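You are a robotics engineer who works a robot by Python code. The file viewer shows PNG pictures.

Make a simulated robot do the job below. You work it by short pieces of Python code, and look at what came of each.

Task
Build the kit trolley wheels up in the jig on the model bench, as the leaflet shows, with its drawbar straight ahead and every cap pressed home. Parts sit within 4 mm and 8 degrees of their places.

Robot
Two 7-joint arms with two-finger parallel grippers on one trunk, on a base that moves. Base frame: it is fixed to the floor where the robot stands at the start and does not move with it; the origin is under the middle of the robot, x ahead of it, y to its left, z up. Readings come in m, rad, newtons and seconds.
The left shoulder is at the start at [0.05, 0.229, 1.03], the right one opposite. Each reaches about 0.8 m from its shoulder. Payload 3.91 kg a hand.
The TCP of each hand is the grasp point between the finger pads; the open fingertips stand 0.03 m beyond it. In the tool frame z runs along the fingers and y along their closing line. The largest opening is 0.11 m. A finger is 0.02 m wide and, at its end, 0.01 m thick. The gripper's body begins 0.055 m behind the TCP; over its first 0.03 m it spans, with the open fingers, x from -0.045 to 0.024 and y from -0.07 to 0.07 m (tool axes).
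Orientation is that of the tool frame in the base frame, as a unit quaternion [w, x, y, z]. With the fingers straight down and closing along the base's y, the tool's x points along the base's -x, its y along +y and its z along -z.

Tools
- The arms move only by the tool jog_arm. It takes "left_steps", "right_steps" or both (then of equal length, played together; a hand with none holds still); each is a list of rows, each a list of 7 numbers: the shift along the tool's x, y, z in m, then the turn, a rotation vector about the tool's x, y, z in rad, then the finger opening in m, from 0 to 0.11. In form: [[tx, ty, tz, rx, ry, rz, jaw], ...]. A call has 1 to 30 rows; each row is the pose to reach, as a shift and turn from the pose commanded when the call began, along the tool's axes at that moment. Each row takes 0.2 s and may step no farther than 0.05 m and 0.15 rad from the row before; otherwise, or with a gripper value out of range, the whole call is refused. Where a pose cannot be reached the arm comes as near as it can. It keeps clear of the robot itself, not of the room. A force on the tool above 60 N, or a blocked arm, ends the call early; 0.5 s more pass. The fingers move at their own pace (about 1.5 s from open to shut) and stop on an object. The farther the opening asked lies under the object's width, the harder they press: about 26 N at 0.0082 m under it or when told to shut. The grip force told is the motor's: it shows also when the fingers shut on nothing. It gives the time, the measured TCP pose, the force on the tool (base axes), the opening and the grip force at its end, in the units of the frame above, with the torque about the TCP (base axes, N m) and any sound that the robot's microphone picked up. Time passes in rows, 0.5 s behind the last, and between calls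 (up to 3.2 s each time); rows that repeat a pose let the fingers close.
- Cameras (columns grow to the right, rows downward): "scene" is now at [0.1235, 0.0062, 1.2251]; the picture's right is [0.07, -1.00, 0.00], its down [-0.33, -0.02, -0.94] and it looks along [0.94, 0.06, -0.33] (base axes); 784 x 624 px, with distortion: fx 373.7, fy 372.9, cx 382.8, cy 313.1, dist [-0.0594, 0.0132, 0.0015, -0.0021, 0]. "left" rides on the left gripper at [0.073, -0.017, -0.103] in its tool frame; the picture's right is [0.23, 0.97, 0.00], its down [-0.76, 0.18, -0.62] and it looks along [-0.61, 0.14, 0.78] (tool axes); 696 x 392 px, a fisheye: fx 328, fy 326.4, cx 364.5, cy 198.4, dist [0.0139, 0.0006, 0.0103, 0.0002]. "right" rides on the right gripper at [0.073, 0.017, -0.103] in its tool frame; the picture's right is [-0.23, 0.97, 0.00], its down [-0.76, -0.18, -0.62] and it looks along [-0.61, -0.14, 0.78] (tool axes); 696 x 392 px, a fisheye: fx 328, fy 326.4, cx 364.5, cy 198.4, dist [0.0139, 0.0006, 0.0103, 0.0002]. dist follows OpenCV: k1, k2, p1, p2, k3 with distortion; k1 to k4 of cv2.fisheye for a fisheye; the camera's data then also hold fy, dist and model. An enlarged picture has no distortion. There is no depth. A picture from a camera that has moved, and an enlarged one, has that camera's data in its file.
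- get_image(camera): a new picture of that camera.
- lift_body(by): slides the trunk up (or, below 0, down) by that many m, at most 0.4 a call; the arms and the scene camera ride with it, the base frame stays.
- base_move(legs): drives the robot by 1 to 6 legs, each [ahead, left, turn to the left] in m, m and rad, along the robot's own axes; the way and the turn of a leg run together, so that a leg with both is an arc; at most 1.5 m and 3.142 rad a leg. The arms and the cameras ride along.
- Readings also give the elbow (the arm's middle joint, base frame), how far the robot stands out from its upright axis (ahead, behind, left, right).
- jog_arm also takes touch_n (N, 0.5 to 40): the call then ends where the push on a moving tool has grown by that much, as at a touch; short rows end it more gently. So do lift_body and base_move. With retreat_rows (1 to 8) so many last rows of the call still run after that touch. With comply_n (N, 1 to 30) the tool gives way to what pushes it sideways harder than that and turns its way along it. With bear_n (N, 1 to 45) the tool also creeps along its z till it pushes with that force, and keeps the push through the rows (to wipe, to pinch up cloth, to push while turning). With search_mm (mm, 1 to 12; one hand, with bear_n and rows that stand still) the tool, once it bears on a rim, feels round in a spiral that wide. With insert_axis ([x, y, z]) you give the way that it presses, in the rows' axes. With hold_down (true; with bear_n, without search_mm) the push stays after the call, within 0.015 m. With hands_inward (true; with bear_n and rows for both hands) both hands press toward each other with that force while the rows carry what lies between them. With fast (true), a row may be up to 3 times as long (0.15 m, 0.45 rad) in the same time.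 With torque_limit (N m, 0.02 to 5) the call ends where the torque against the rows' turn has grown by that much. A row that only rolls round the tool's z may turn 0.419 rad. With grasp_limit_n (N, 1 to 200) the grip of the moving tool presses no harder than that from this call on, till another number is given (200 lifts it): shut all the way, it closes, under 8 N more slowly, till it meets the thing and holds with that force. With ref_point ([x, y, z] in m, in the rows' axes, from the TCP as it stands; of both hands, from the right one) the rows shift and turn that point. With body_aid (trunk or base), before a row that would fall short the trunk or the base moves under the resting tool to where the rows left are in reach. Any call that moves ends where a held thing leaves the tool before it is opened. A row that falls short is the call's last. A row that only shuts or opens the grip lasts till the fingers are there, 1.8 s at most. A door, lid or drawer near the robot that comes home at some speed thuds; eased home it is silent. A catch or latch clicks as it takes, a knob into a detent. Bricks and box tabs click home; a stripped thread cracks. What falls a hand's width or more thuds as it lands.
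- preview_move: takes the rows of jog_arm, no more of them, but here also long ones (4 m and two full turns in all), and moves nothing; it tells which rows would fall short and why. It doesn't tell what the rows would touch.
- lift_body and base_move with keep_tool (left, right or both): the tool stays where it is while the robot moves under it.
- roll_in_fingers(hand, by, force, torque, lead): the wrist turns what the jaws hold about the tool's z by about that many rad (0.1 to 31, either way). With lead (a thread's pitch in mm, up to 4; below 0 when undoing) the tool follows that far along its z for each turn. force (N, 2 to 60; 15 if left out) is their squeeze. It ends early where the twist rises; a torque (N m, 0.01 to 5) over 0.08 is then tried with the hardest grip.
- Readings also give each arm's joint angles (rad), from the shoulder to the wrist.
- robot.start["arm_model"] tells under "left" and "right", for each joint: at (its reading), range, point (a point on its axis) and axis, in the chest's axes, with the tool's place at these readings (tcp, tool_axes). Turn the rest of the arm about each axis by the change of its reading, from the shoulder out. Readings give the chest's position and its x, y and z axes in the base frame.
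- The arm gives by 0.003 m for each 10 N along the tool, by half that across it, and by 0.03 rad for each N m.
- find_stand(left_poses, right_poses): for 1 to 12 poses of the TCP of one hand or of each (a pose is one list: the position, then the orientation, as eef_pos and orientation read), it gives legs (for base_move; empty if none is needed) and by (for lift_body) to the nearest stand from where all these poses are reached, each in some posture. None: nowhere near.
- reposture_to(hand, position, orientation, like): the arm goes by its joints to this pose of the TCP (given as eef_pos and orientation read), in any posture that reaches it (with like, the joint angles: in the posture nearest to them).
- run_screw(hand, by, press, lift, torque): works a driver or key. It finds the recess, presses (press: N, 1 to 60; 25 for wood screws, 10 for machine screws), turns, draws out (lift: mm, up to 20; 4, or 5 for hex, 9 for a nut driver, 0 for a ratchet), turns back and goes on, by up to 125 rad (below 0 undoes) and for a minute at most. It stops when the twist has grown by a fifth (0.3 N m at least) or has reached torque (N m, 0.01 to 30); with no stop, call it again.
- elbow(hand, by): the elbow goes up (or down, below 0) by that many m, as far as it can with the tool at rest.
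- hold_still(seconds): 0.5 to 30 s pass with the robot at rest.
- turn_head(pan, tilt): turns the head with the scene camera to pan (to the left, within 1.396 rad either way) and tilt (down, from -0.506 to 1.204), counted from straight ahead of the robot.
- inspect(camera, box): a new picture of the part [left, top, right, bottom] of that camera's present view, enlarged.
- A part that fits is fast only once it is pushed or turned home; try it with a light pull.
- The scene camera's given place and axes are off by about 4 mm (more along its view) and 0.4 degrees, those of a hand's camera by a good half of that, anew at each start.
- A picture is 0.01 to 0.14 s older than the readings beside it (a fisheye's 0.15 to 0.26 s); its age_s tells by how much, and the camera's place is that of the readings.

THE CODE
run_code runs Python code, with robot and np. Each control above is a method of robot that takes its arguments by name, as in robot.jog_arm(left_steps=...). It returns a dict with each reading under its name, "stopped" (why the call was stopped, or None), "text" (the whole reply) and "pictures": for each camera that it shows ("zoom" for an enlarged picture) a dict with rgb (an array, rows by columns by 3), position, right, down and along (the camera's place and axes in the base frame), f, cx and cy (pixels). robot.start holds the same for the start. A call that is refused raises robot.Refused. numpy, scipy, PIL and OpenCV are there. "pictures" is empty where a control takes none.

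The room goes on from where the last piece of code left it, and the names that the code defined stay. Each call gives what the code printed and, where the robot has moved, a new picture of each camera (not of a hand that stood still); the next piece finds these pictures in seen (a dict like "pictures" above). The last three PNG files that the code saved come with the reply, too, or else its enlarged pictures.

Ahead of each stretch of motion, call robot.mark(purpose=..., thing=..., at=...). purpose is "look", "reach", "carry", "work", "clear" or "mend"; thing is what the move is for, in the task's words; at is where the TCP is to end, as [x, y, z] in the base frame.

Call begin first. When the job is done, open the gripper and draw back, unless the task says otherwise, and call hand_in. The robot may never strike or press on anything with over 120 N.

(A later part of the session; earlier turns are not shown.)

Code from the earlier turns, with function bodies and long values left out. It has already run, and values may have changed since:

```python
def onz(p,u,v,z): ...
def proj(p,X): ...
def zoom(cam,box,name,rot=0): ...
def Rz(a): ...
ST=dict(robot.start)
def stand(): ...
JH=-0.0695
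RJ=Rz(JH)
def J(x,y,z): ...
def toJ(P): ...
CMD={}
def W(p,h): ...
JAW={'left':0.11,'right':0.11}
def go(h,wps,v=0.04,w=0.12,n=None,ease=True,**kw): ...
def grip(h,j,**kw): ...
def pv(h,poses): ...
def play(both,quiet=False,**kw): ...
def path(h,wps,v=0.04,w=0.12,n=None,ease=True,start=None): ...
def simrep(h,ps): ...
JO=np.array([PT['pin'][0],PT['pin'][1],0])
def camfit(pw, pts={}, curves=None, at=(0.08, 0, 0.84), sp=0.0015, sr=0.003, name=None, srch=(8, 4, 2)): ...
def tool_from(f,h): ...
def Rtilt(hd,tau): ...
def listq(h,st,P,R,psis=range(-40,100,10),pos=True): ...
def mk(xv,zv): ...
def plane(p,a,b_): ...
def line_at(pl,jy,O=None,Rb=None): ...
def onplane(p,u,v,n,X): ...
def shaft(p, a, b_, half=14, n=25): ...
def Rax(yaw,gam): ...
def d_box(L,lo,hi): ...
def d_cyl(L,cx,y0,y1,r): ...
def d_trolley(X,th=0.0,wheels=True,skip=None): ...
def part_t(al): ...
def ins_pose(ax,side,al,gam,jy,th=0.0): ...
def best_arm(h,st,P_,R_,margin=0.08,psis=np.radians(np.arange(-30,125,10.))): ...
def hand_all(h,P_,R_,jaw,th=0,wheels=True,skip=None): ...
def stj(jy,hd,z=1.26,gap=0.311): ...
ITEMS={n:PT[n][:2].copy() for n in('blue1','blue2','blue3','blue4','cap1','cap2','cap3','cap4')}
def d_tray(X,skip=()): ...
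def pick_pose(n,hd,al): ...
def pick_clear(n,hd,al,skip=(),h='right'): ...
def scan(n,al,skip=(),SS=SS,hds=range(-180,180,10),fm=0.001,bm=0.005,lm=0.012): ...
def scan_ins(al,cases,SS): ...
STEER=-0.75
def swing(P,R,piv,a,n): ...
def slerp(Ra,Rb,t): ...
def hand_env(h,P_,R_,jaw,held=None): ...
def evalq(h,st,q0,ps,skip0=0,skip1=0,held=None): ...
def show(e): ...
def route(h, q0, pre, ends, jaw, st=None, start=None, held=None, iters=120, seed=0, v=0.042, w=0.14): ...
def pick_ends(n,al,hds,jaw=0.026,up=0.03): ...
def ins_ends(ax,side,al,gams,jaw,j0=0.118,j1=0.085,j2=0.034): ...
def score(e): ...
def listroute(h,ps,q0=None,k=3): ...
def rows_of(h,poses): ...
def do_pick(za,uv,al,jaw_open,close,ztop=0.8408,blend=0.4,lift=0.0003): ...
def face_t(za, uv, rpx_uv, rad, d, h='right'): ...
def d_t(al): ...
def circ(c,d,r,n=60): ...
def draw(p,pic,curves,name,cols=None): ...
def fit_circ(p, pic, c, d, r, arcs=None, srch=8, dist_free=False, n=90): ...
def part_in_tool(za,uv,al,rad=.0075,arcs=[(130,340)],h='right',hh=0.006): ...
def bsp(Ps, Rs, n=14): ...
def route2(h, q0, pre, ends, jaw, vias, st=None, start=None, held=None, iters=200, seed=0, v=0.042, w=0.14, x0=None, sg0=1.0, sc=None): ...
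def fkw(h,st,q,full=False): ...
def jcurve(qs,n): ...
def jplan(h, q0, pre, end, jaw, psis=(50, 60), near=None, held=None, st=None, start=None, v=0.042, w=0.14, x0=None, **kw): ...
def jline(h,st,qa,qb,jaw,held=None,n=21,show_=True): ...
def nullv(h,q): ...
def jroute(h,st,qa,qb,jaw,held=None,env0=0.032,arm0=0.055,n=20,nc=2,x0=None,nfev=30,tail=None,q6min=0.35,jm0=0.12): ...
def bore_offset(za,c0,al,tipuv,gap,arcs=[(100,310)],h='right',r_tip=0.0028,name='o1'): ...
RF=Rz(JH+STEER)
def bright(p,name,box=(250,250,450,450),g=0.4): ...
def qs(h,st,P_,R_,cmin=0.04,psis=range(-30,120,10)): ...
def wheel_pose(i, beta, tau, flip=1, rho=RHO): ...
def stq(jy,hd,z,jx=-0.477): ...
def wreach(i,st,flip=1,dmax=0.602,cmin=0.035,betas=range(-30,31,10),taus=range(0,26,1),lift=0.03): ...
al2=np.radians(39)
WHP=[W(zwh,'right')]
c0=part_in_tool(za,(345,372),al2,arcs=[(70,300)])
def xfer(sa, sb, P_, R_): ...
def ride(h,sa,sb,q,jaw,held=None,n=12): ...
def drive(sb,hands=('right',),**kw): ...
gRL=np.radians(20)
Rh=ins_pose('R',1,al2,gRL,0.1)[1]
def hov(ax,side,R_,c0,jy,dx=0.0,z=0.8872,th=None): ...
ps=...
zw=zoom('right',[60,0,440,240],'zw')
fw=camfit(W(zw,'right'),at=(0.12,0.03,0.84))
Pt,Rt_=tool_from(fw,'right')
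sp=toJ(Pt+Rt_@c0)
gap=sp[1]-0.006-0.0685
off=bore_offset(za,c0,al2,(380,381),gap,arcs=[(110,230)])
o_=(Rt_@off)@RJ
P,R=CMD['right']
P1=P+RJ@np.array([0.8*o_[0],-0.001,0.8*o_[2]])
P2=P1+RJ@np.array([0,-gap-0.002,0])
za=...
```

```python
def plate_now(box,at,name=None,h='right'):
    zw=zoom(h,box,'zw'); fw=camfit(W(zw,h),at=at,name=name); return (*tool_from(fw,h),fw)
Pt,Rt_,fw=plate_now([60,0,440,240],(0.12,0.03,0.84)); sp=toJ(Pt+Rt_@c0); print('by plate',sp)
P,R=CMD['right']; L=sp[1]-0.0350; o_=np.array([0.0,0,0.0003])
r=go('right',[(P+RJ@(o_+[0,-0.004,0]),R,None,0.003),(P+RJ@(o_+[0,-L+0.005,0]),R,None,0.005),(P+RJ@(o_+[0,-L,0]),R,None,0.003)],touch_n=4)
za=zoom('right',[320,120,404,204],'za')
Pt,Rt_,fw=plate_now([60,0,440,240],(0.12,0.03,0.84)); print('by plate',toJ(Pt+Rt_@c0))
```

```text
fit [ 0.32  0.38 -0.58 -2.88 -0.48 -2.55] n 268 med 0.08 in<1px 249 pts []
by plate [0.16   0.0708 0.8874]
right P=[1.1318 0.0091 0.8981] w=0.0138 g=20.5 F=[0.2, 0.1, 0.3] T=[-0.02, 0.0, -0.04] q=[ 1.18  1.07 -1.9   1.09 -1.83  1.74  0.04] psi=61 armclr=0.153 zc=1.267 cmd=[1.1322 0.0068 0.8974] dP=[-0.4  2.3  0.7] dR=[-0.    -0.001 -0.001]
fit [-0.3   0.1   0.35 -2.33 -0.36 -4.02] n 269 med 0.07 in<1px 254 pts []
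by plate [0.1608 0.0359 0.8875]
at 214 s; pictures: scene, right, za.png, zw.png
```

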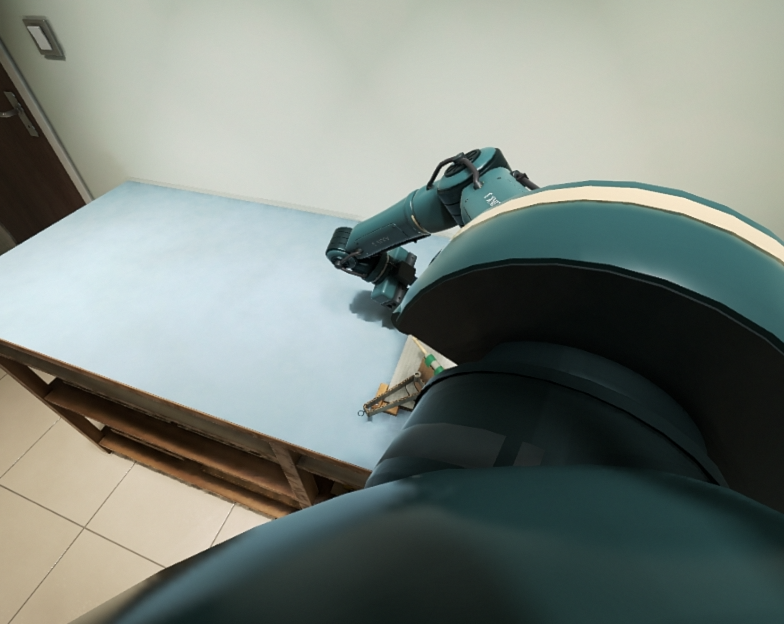

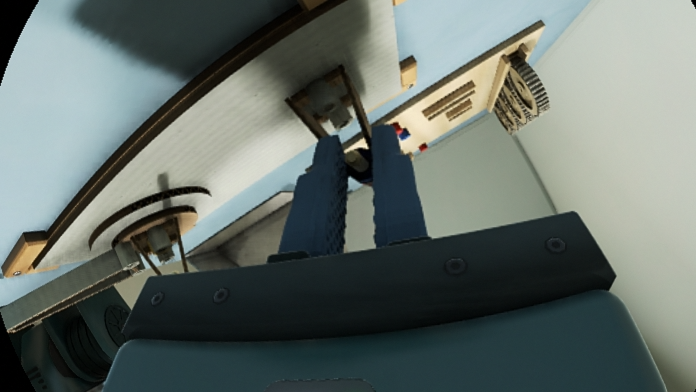

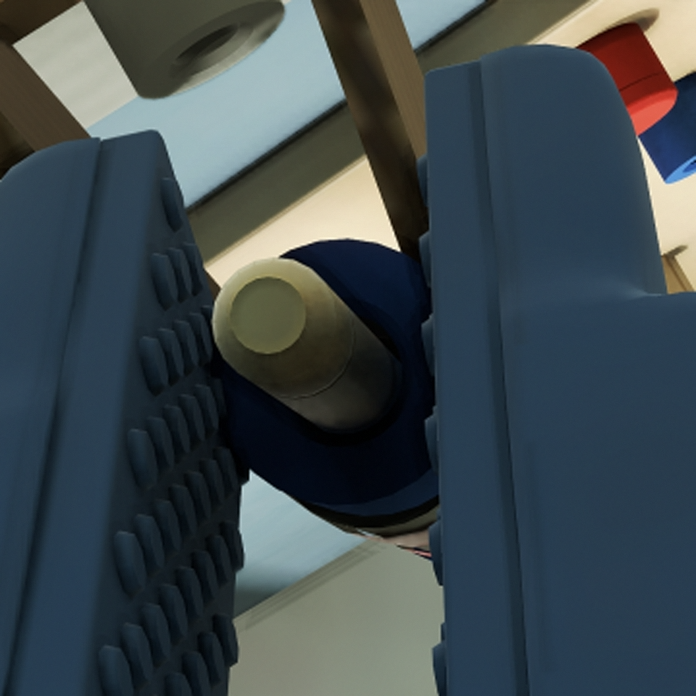

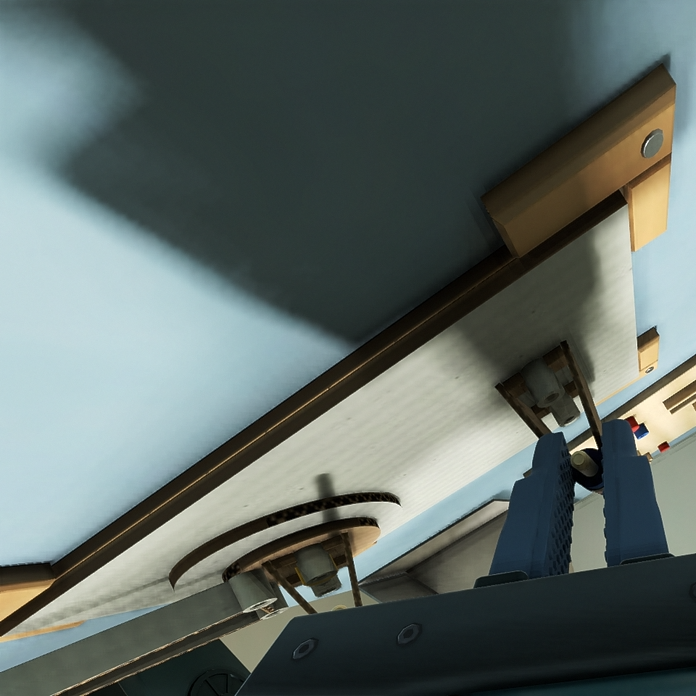

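```python
CMD['right']=(CMD['right'][0]+[-0.0004,0.002,0.0003],CMD['right'][1])
al1=np.radians(40)
for hd in (-68,-64,-60,-55,-50): print(hd,np.round(pick_clear('blue1',np.radians(hd),al1),4),qs('right',stand(),*pick_pose('blue1',np.radians(hd),al1),cmin=0.03))
P,R=CMD['right']; q0=np.array(ST['right_joint angles']); JAW['right']=0.024
pre=[(P-0.018*R[:,2],R,0.025,0.012),(P-0.034*R[:,2]+[0,0,0.018],R,0.025)]
cr=jplan('right',q0,pre,pick_ends('blue1',al1,[-60],jaw=0.025)[0],0.025,psis=(40,),near=np.array([1.4,1.9,-2.5,1.6,-2.3,1.,2.5]),nfev=25,arm0=0.07)
JAW['right']=0.005; ps=cr[3]
listroute('right',ps,k=3)
```

```text
-68 [0.0011 0.0357 0.0788] d=0.480 [0..30] [ 1.2  1.7 -2.3  1.5 -2.1  0.9  2.6] c62 [0..30] [ 1.2  1.7 -2.3  1.5  1.1 -0.9 -0.5] c62
-64 [0.0025 0.0362 0.0734] d=0.473 [0..30] [ 1.2  1.8 -2.3  1.5 -2.1  0.9  2.6] c57 [0..30] [ 1.2  1.8 -2.3  1.5  1.  -0.9 -0.5] c57
-60 [0.0032 0.0369 0.0671] d=0.467 [0..30] [ 1.2  1.8 -2.3  1.5 -2.2  0.9  2.6] c51 [0..30] [ 1.2  1.8 -2.3  1.5  0.9 -0.9 -0.5] c51
-55 [0.0039 0.0381 0.0593] d=0.460 [10..30] [ 1.2  1.8 -2.4  1.6 -2.3  0.9  2.6] c44 [-10..30] [ 1.2  1.8 -2.4  1.6  0.8 -0.9 -0.6] c44
-50 [0.0047 0.0394 0.0538] d=0.453 [10..30] [ 1.2  1.8 -2.4  1.6 -2.4  0.9  2.6] c36 [-10..30] [ 1.2  1.8 -2.4  1.6  0.7 -0.9 -0.6] c36
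jroute cost 1.03 env 0.031 arm 0.066 len 0.37 qend [ 0.98  1.93 -2.02  1.67 -2.18  1.    2.49]
   ('blue1', -60) 40 score 25.3 n=25 arm=0.056 armend=0.056 env=0.031 err=0.0 jm=0.154 jmend=0.364 dq=0.182 psi=26.142 q=[ 0.998  1.749 -2.201  1.535 -2.18   0.87   2.63 ] q4=1.086 q6=0.87
0 [1.131 0.013 0.901] z [ 0.16 -0.79 -0.59] q [ 1.18  1.07 -1.9   1.1  -1.83  1.75  0.04] psi 61 arm 0.157 env 0.002
3 [1.134 0.028 0.945] z [ 0.11 -0.78 -0.61] q [ 1.28  1.11 -1.86  1.13 -1.81  1.85  0.15] psi 66 arm 0.161 env 0.030
6 [1.154 0.005 0.959] z [ 0.01 -0.74 -0.67] q [ 1.29  1.2  -1.82  1.09 -1.76  1.84  0.43] psi 67 arm 0.152 env 0.036
9 [ 1.171 -0.025  0.96 ] z [-0.04 -0.69 -0.72] q [ 1.28  1.29 -1.79  1.09 -1.74  1.78  0.74] psi 67 arm 0.140 env 0.032
12 [ 1.187 -0.063  0.945] z [-0.01 -0.66 -0.75] q [ 1.23  1.37 -1.8   1.12 -1.75  1.66  1.1 ] psi 63 arm 0.128 env 0.036
15 [ 1.199 -0.116  0.92 ] z [ 0.08 -0.65 -0.75] q [ 1.15  1.47 -1.85  1.2  -1.81  1.48  1.5 ] psi 57 arm 0.118 env 0.035
18 [ 1.195 -0.194  0.897] z [ 0.22 -0.63 -0.74] q [ 1.05  1.63 -1.94  1.38 -1.96  1.22  1.99] psi 45 arm 0.105 env 0.032
21 [ 1.156 -0.282  0.913] z [ 0.32 -0.56 -0.77] q [ 1.    1.93 -2.04  1.67 -2.19  1.    2.49] psi 37 arm 0.064 env 0.046
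24 [ 1.156 -0.282  0.889] z [ 0.32 -0.56 -0.77] q [ 1.    1.85 -2.11  1.61 -2.19  0.95  2.55] psi 33 arm 0.060 env 0.024
24 [ 1.156 -0.282  0.889] z [ 0.32 -0.56 -0.77] q [ 1.    1.85 -2.11  1.61 -2.19  0.95  2.55] psi 33 arm 0.060 env 0.024
at 214 s; pictures: none, as the robot has not moved
```

```python
pv('right',[(P,R,0.024)]+ps)
robot.mark(purpose='clear',thing='blue spacer on the rear axle',at=[float(x) for x in pre[-1][0]])
r=play({'right':[(P,R,0.024)]+ps[:4]})
Pg,Rg=pick_pose('blue1',np.radians(-60),al1)
robot.mark(purpose='reach',thing='blue spacer on the tray',at=[float(x) for x in Pg])
r=play({'right':ps[4:]})
za=zoom('right',[300,90,420,210],'za')
print(proj(W(za,'right'),[*ITEMS['blue1'],0.8408])); o=simrep('right',path('right',[(Pg,Rg,0.025,0.01)]))
```

```text
every row is in reach
right P=[1.1347 0.0288 0.9438] w=0.0247 g=0.1 F=[-0.1, 0.9, -0.4] T=[0.02, 0.01, 0.02] q=[ 1.27  1.1  -1.85  1.11 -1.81  1.86  0.14] psi=67 armclr=0.161 zc=1.267 cmd=[1.1344 0.028  0.9447] dP=[ 0.3  0.8 -0.9] dR=[-0.006 -0.001 -0.002]
right P=[ 1.1559 -0.2843  0.8905] w=0.0247 g=0.0 F=[-0.6, 1.3, -0.5] T=[-0.01, -0.02, -0.03] q=[ 1.02  1.86 -2.11  1.62 -2.19  0.97  2.54] psi=34 armclr=0.058 zc=1.266 cmd=[ 1.1557 -0.2825  0.889 ] dP=[ 0.2 -1.8  1.5] dR=[-0.004  0.001  0.001]
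[[394.1612 491.2555]]
sim n=6 end q=[ 1.01  1.75 -2.21  1.54 -2.18  0.88  2.63] psi 27..32 end 27  min arm 0.056 hand 0.067 err 0.0000
at 220 s; pictures: scene, right, za.png
```

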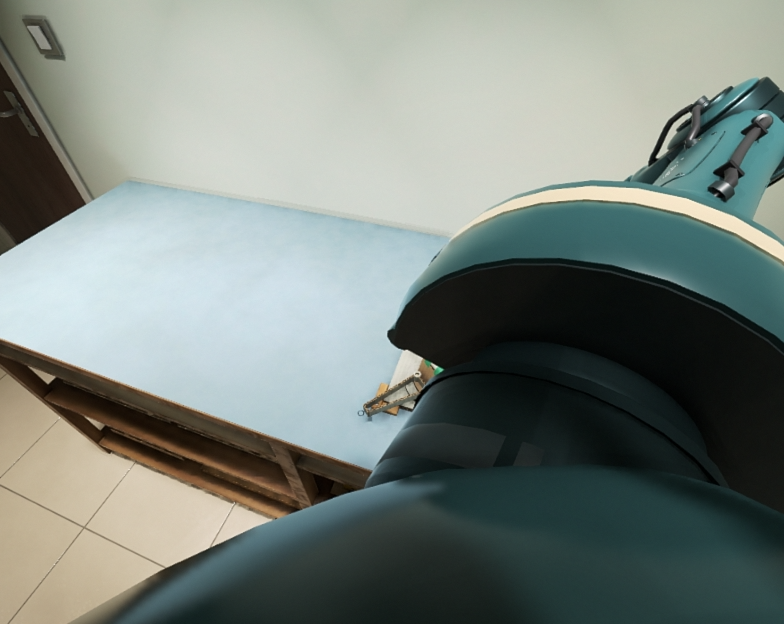

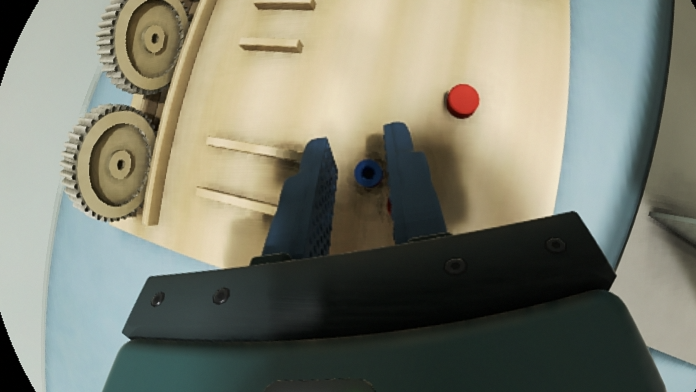

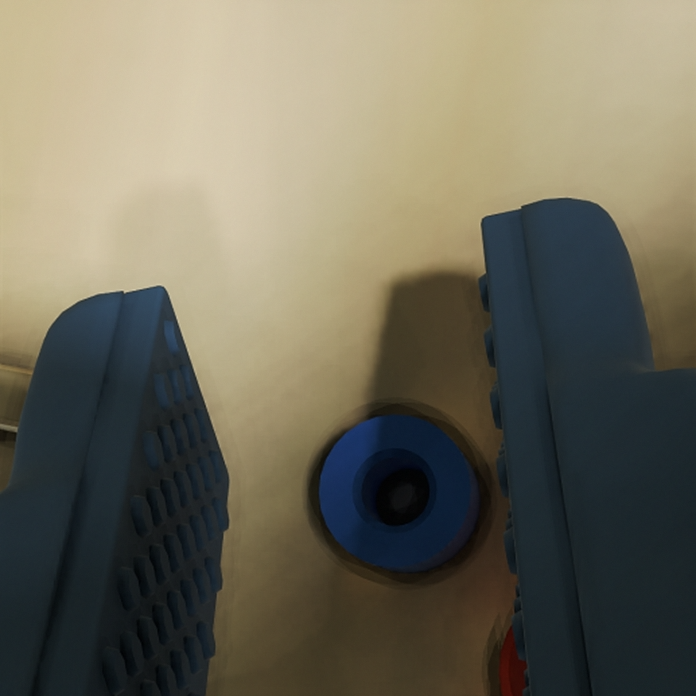

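```python
zwh4=zoom('right',[55,85,185,235],'zwh4'); WHP.append(W(zwh4,'right'))
pw=W(za,'right'); c=onz(pw,395,492,0.8408); cn,rn,e=fit_circ(pw,za,c,np.array([0,0,-1.]),.0075,[(130,340)]); print(c,cn,rn,e,proj(pw,cn), 'z by size',pw['position'][2]+(cn[2]-pw['position'][2])*0.0075/rn)
uv=proj(pw,cn)[0]
r=do_pick(za,uv,al1,0.025,True,lift=0.0003,blend=0.3)
za=zoom('right',[310,110,410,210],'za')
```

```text
[ 1.1615 -0.2925  0.8408] [ 1.1616 -0.2926  0.8408] 0.007506369204529534 0.22034881663850386 [[393.852  490.4059]] z by size 0.840967859838079
part [ 1.1616 -0.2926  0.8408] move [ 0.0004  0.0006 -0.0301]
right P=[ 1.1567 -0.2817  0.8596] w=0.0247 g=0.0 F=[0.4, 0.5, -0.4] T=[-0.03, -0.01, 0.03] q=[ 1.    1.75 -2.19  1.54 -2.18  0.89  2.62] psi=27 armclr=0.057 zc=1.266 cmd=[ 1.1562 -0.2818  0.8589] dP=[0.5 0.1 0.7] dR=[-0.004  0.001  0.001]
at 222 s; pictures: scene, right, zwh4.png, za.png
```

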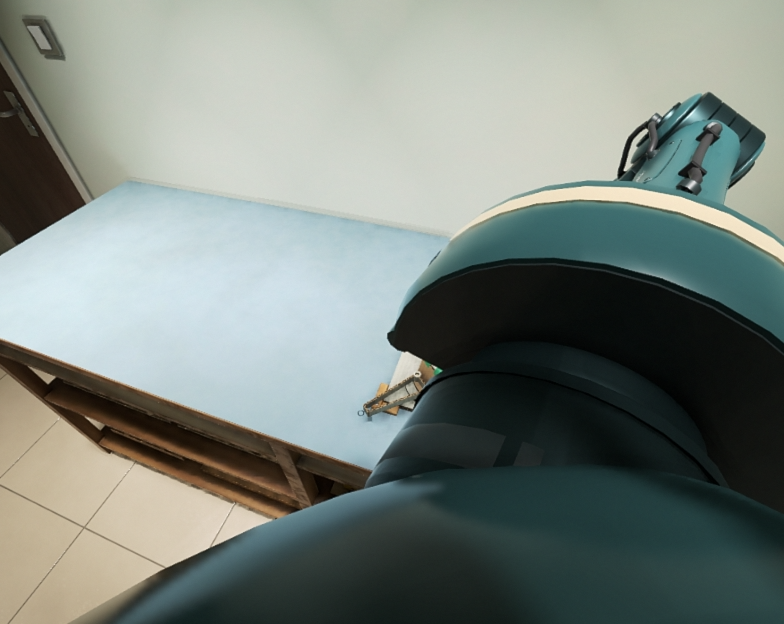

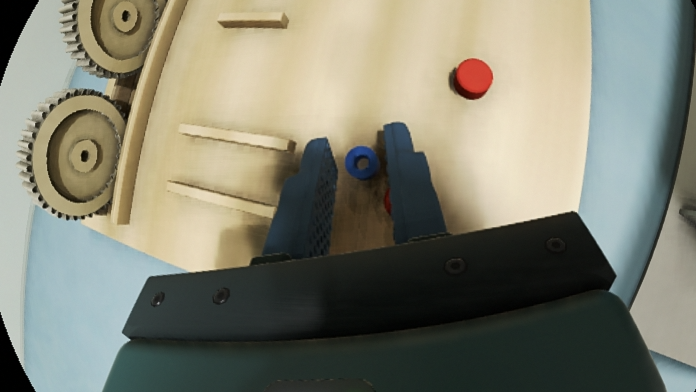

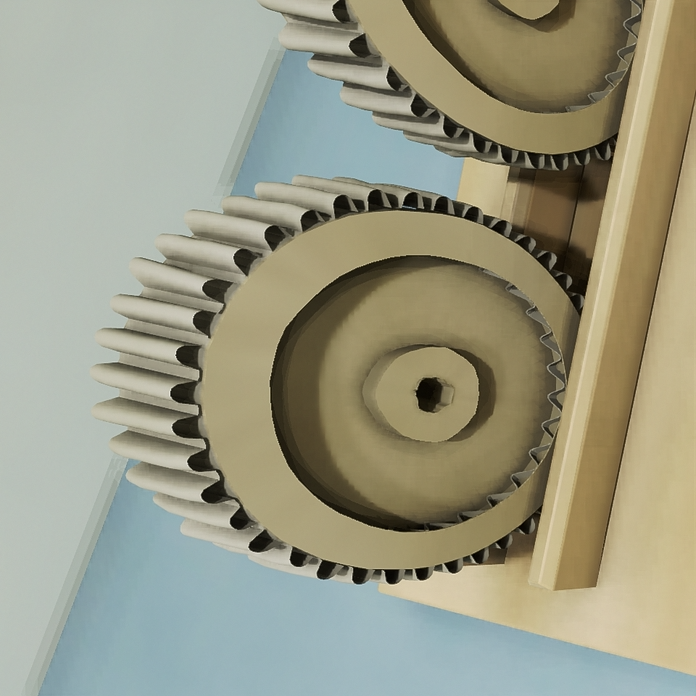

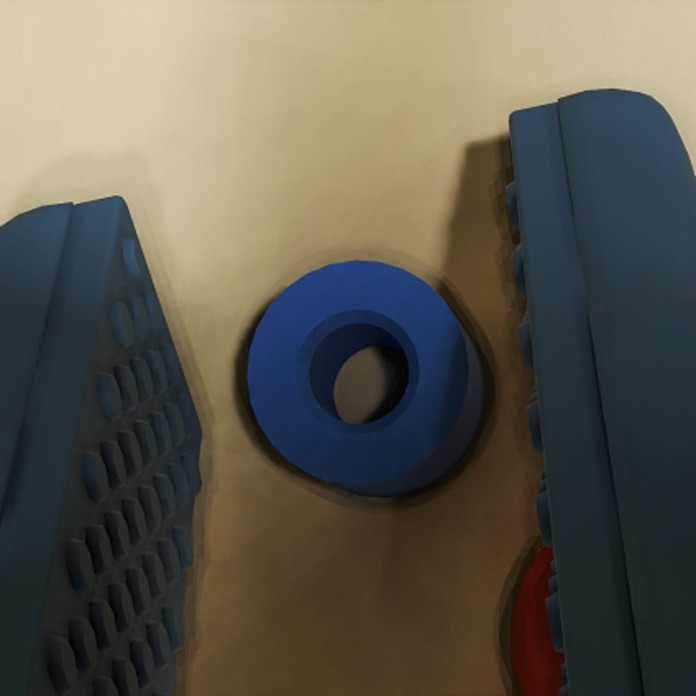

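```python
c0=part_in_tool(za,(358,371),al1)
zwh5=zoom('right',[15,80,150,230],'zwh5'); WHP.append(W(zwh5,'right'))
if abs(c0[1]-0.0003)<0.002 and np.linalg.norm(c0-part_t(al1))<0.0035:
    r=grip('right',0.005)
    za=zoom('right',[320,120,404,204],'za'); c0=part_in_tool(za,(345,360),al1,arcs=[(70,300)]); ITEMS.pop('blue1',None)
    P,R=CMD['right']; q0=np.array(ST['right_joint angles']); held=circ(c0,d_t(al1),0.009,8)
    pre=[(P+[0,0,0.015],R,0.005,0.012),(P+[0,0,0.04],R,0.005)]
    gFL=np.radians(10); Rh=ins_pose('F',1,al1,gFL,0.1,STEER)[1]
    end=([(hov('F',1,Rh,c0,0.108,z=0.90),Rh,0.005),(hov('F',1,Rh,c0,0.100,z=0.8876),Rh,0.005,0.01),(hov('F',1,Rh,c0,0.089),Rh,0.005,0.004)],[(hov('F',1,Rh,c0,0.06),Rh,0.005),(hov('F',1,Rh,c0,0.034),Rh,0.005)],'FL')
    cr=jplan('right',q0,pre,end,0.005,psis=(55,),near=np.array([1.3,1.,-2.2,0.9,-1.,1.7,0.3]),held=held,nfev=25)
    listroute('right',cr[3])
```

```text
face [-0.0031  0.0006  0.0226] err 0.28 centre [-0.007   0.0006  0.0272] nominal [-0.0068  0.      0.0262]
right P=[ 1.1567 -0.2818  0.8594] w=0.0138 g=21.8 F=[-0.8, -0.1, -0.7] T=[0.01, -0.01, -0.01] q=[ 1.    1.75 -2.19  1.54 -2.18  0.89  2.62] psi=27 armclr=0.057 zc=1.266 cmd=[ 1.1562 -0.2818  0.8589] dP=[0.5 0.  0.5] dR=[-0.004  0.001  0.001]
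face [-0.0031  0.0006  0.0223] err 0.27 centre [-0.007   0.0006  0.0269] nominal [-0.0068  0.      0.0262]
jroute cost 0.90 env 0.032 arm 0.061 len 0.36 qend [ 1.11  1.01 -1.71  0.79 -1.28  1.91  0.32]
   FL 55 score 27.4 n=25 arm=0.057 armend=0.126 env=0.031 err=0.0 jm=0.102 jmend=0.254 dq=0.198 psi=64.141 q=[ 1.041  1.228 -1.706  1.247 -1.241  1.753  0.53 ] q4=0.798 q6=1.753
0 [ 1.156 -0.282  0.865] z [ 0.32 -0.56 -0.77] q [ 1.    1.77 -2.18  1.55 -2.18  0.89  2.61] psi 28 arm 0.057 env 0.005
3 [ 1.152 -0.246  0.916] z [ 0.16 -0.62 -0.76] q [ 1.03  1.83 -1.95  1.58 -1.96  1.21  2.26] psi 44 arm 0.088 env 0.049
6 [ 1.134 -0.189  0.934] z [-0.08 -0.64 -0.77] q [ 1.09  1.73 -1.83  1.48 -1.71  1.48  1.86] psi 53 arm 0.111 env 0.043
9 [ 1.12  -0.138  0.945] z [-0.25 -0.62 -0.75] q [ 1.13  1.62 -1.78  1.37 -1.56  1.66  1.49] psi 59 arm 0.118 env 0.032
12 [ 1.111 -0.086  0.95 ] z [-0.35 -0.61 -0.71] q [ 1.16  1.48 -1.75  1.24 -1.45  1.78  1.13] psi 62 arm 0.119 env 0.034
15 [ 1.1   -0.028  0.944] z [-0.43 -0.6  -0.68] q [ 1.16  1.3  -1.73  1.07 -1.36  1.86  0.77] psi 65 arm 0.130 env 0.032
18 [1.075 0.038 0.92 ] z [-0.47 -0.6  -0.64] q [ 1.12  1.07 -1.71  0.85 -1.29  1.91  0.4 ] psi 66 arm 0.153 env 0.032
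21 [1.059 0.045 0.899] z [-0.48 -0.6  -0.63] q [ 1.08  1.02 -1.7   0.84 -1.27  1.87  0.34] psi 66 arm 0.154 env 0.023
24 [1.053 0.04  0.899] z [-0.48 -0.6  -0.63] q [ 1.07  1.06 -1.7   0.9  -1.26  1.86  0.37] psi 65 arm 0.150 env 0.015
24 [1.053 0.04  0.899] z [-0.48 -0.6  -0.63] q [ 1.07  1.06 -1.7   0.9  -1.26  1.86  0.37] psi 65 arm 0.150 env 0.015
at 223 s; pictures: scene, right, zwh5.png, za.png
```

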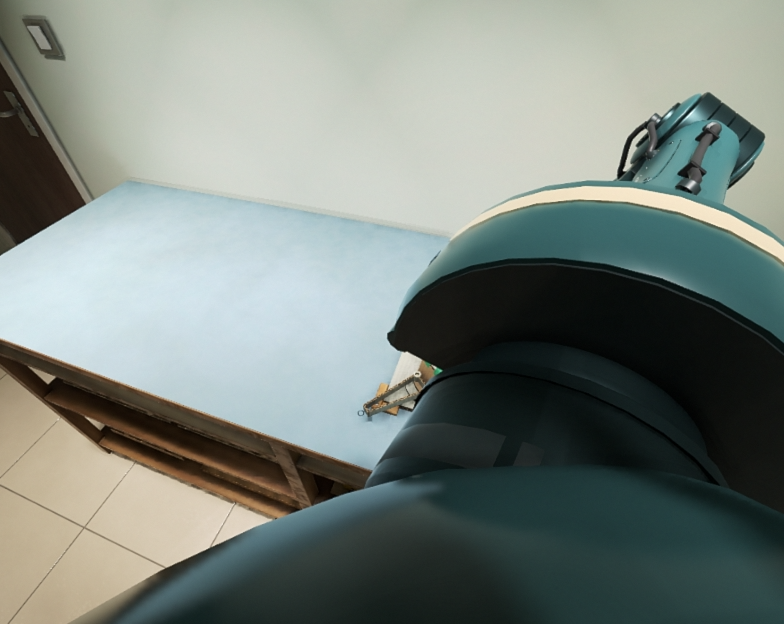

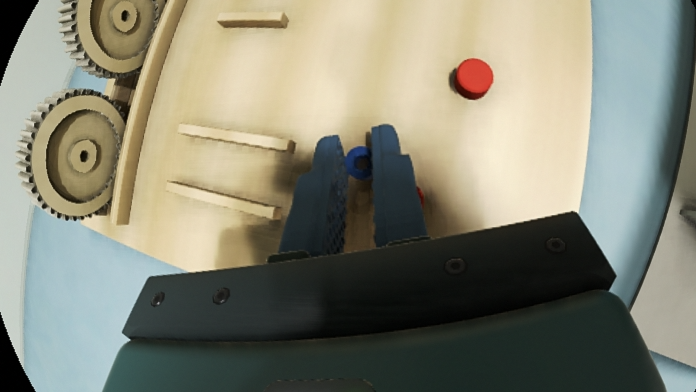

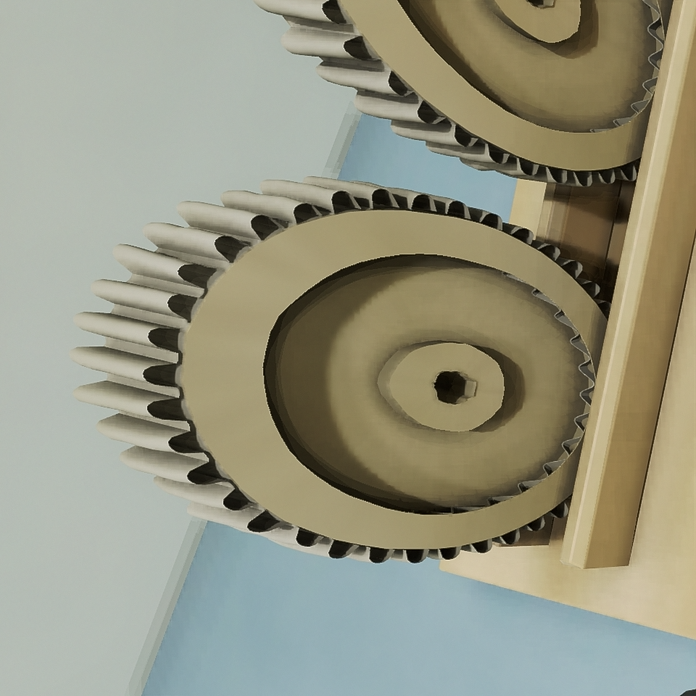

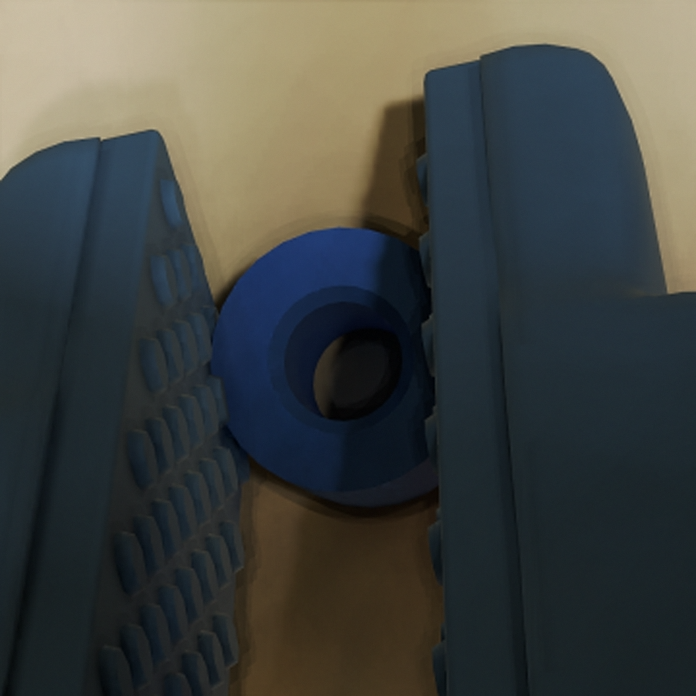

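```python
pv('right',cr[3])
robot.mark(purpose='carry',thing='blue spacer onto the front axle, left end',at=[float(x) for x in hov('F',1,Rh,c0,0.034)])
r=play({'right':cr[3]})
za=zoom('right',[320,120,404,204],'za')
Pt,Rt_,fw=plate_now([150,0,560,240],(0.03,0.03,0.84),'o2'); sp=(Pt+Rt_@c0-JO)@RF; print('by plate',sp,(Rt_@d_t(al1))@RF)
```

```text
every row is in reach
right P=[1.0539 0.0392 0.8977] w=0.0138 g=22.1 F=[-1.2, 0.8, 0.5] T=[-0.03, 0.02, 0.01] q=[ 1.07  1.04 -1.69  0.88 -1.27  1.86  0.37] psi=64 armclr=0.153 zc=1.268 cmd=[1.0534 0.0397 0.8989] dP=[ 0.5 -0.5 -1.2] dR=[-0.001 -0.001 -0.004]
fit [-1.83  0.92  0.84  3.75 -0.87 -4.49] n 171 med 0.09 in<1px 168 pts []
by plate [0.002  0.09   0.8845] [ 0.0011 -1.      0.0039]
at 228 s; pictures: scene, right, za.png, zw.png, o2.png
```

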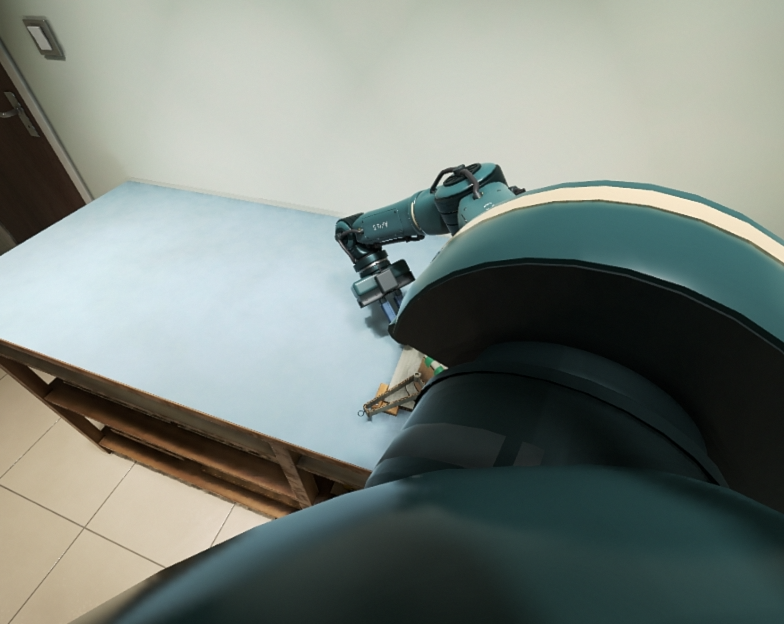

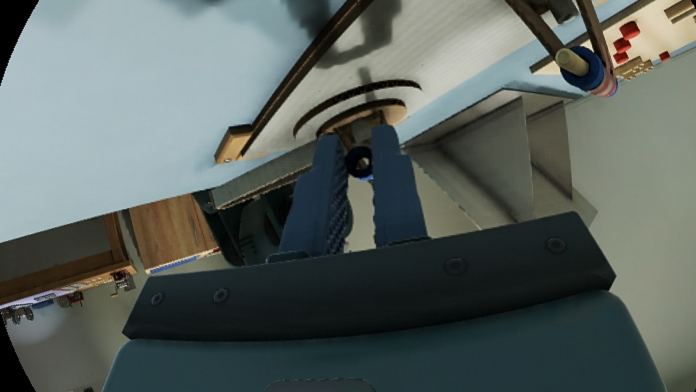

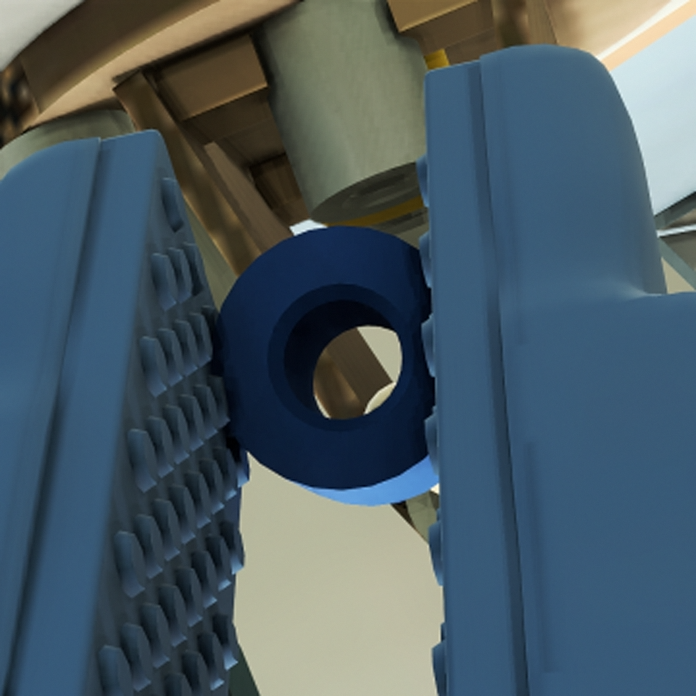

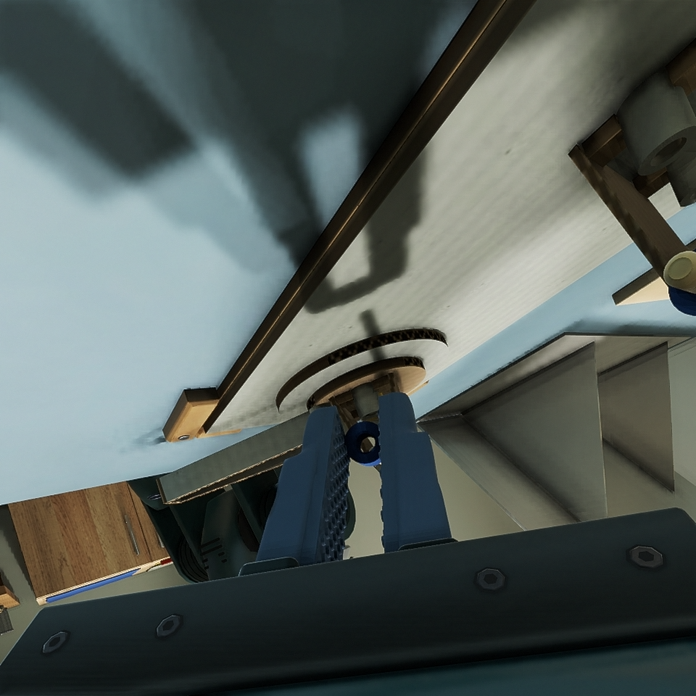

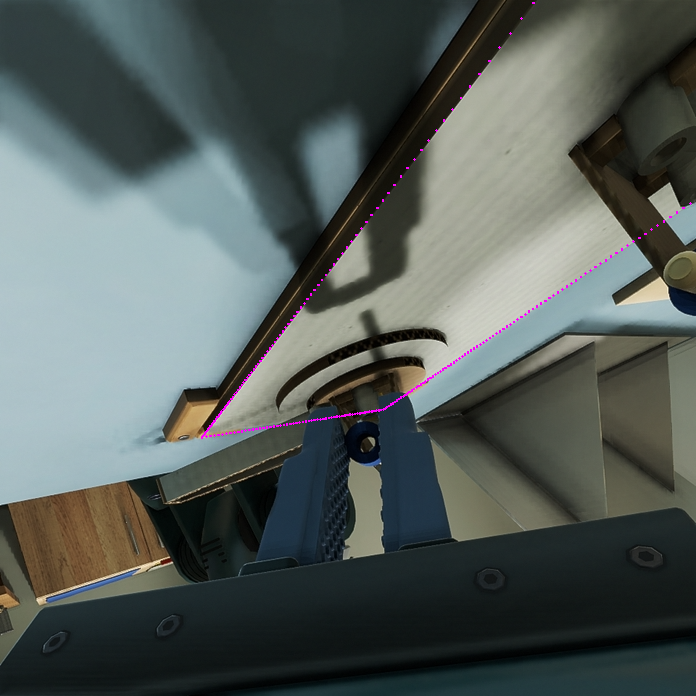

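```python
gap=sp[1]-0.006-0.074
off=bore_offset(za,c0,al1,(404,425),gap,arcs=[(200,255)]); o_=(Rt_@off)@RF; print(gap,off*1000,o_*1000)
zr=zoom('right',[520,10,640,130],'zr')
```

```text
near [-0.003   0.0006  0.0223] r 0.0075 axis [-0.6453 -0.0083  0.7639] [-0.6428  0.      0.766 ] far r 0.0034 tip r 0.0030 [0.22 0.28 0.14] [[406.8431 425.6119]]
0.010048265409176665 [-1.2624  0.5009 -1.0593] [0.1996 0.0069 1.7107]
at 228 s; pictures: o1.png, zr.png
```

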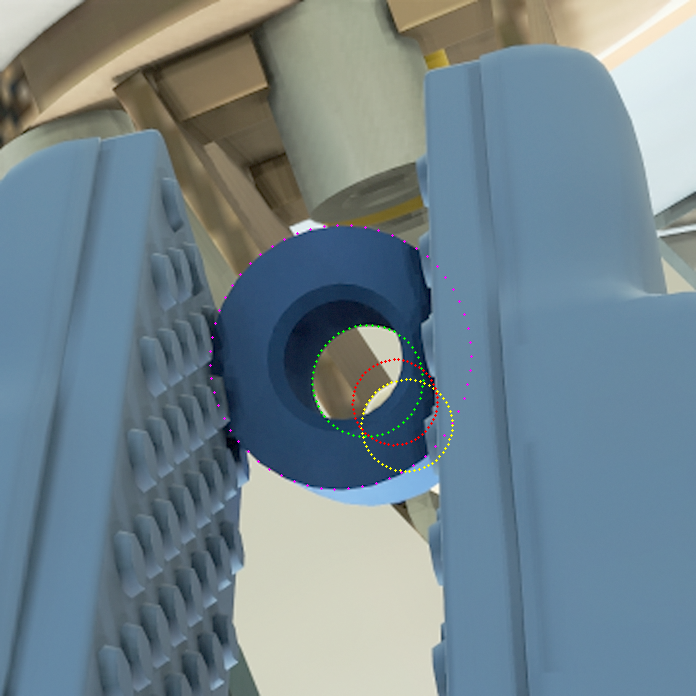

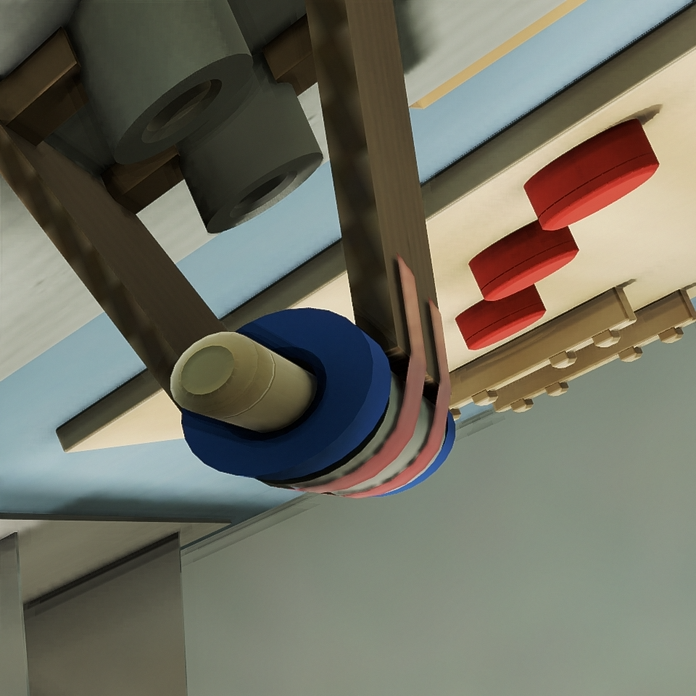

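```python
P,R=CMD['right']
P1=P+RF@np.array([0.0002,-0.005,-0.0008]); P2=P1+RF@np.array([0,-0.011,0])
r=go('right',[(P1,R,None,0.004),(P2,R,None,0.003)])
za=zoom('right',[320,120,404,204],'za'); bright(za,'o1',(250,280,450,480))
Pt,Rt_,fw=plate_now([150,0,560,240],(0.03,0.03,0.84)); sp=(Pt+Rt_@c0-JO)@RF; print('by plate',sp,(Rt_@d_t(al1))@RF)
```

```text
right P=[1.0418 0.0285 0.8971] w=0.0138 g=22.2 F=[-0.2, -0.3, -0.4] T=[0.0, -0.02, -0.01] q=[ 1.06  1.1  -1.69  1.01 -1.26  1.83  0.43] psi=66 armclr=0.141 zc=1.268 cmd=[1.0419 0.0287 0.8981] dP=[-0.1 -0.2 -1. ] dR=[-0.001 -0.001 -0.004]
fit [ 0.1  -0.37  0.43  0.56 -1.49 -2.87] n 174 med 0.09 in<1px 169 pts []
by plate [-0.0003  0.0731  0.8851] [ 0.0002 -1.      0.0018]
at 230 s; pictures: scene, right, za.png, o1.png, zw.png
```

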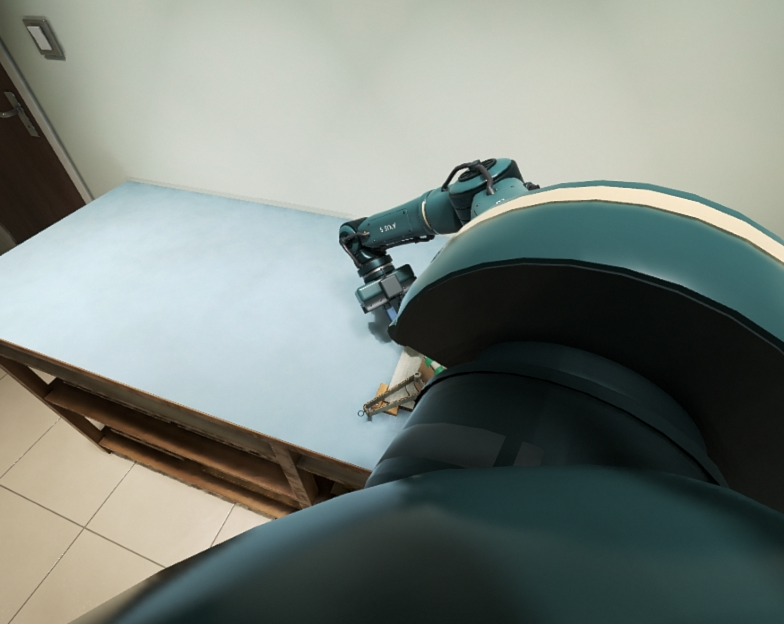

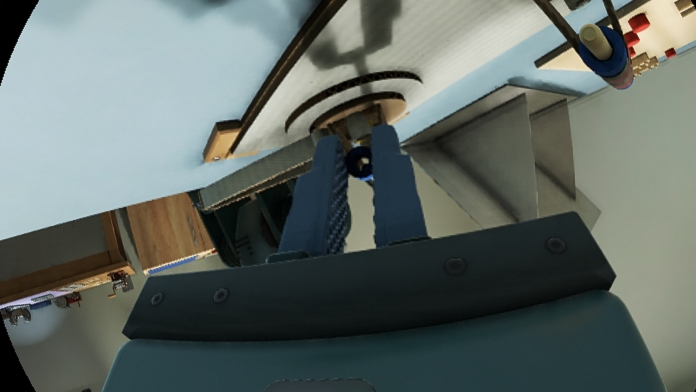

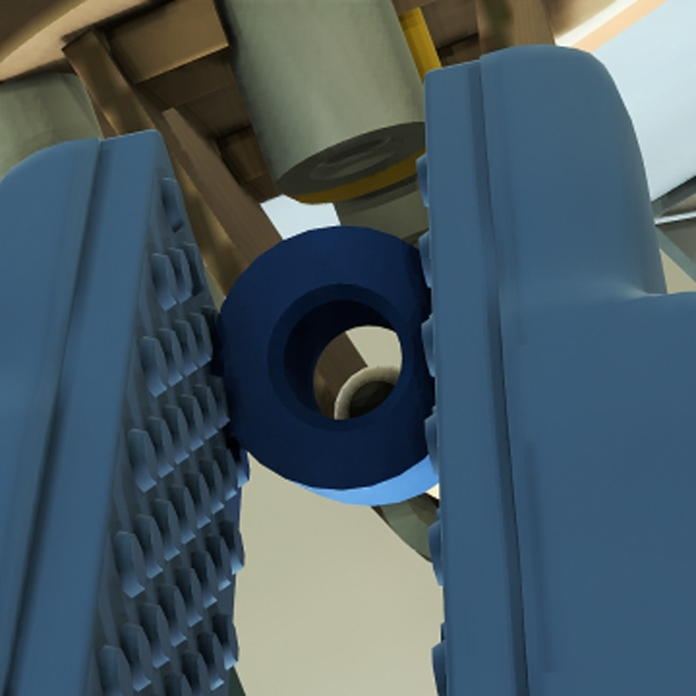

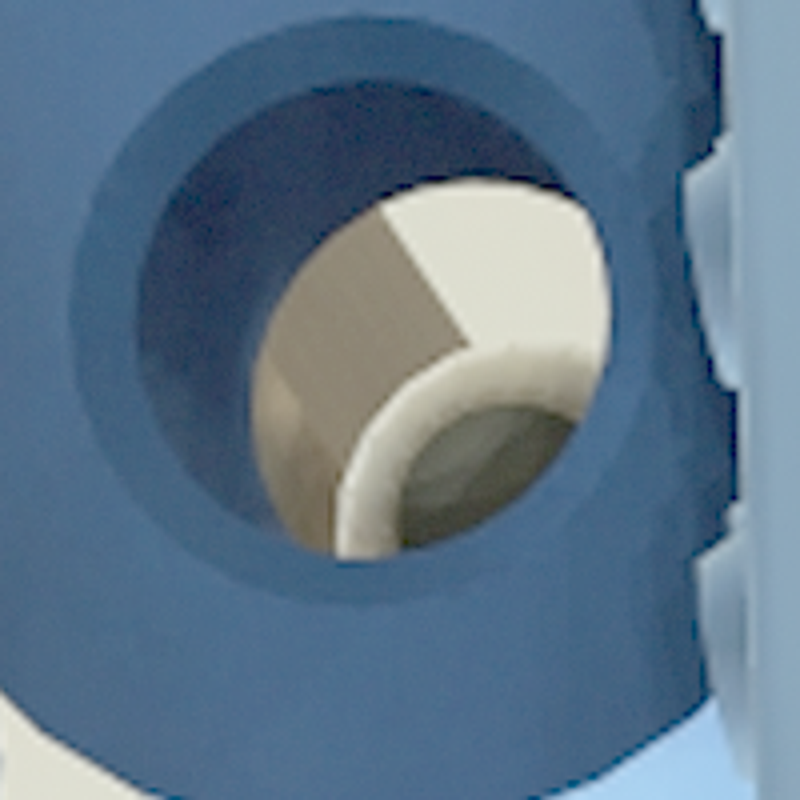

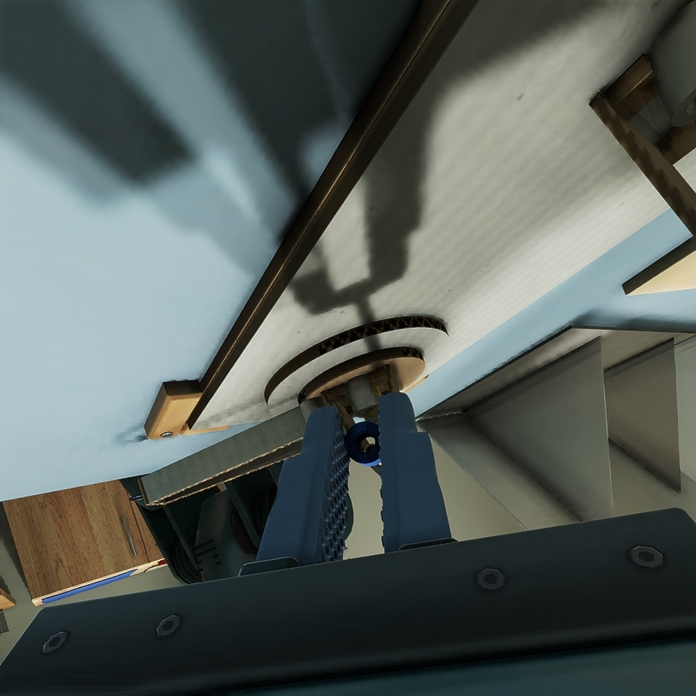

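```python
off=bore_offset(za,c0,al1,(381,414),-0.0003,arcs=[(185,285)]); o_=(Rt_@off)@RF; print(off*1000,o_*1000)
P,R=CMD['right']
P1=P+RF@np.array([0.9*o_[0],0,0.9*o_[2]]); P2=P1+RF@np.array([0,-0.002,0])
r=go('right',[(P1,R,None,0.001),(P2,R,None,0.001)])
za=zoom('right',[320,120,404,204],'za'); bright(za,'o1',(250,280,450,480))
```

```text
near [-0.003   0.0006  0.0223] r 0.0075 axis [-0.6454 -0.0074  0.7638] [-0.6428  0.      0.766 ] far r 0.0034 tip r 0.0026 [0.33 0.25 0.39] [[376.0127 408.5289]]
[-1.1597 -0.0197 -0.9731] [-0.2837  0.0026  1.4872]
right P=[1.0401 0.0276 0.8991] w=0.0138 g=22.4 F=[1.2, -0.1, -0.3] T=[0.0, 0.03, -0.02] q=[ 1.06  1.11 -1.69  1.02 -1.26  1.83  0.44] psi=67 armclr=0.138 zc=1.268 cmd=[1.0403 0.0275 0.8994] dP=[-0.2  0.1 -0.3] dR=[-0.001 -0.    -0.002]
at 231 s; pictures: scene, za.png, o1.png
```

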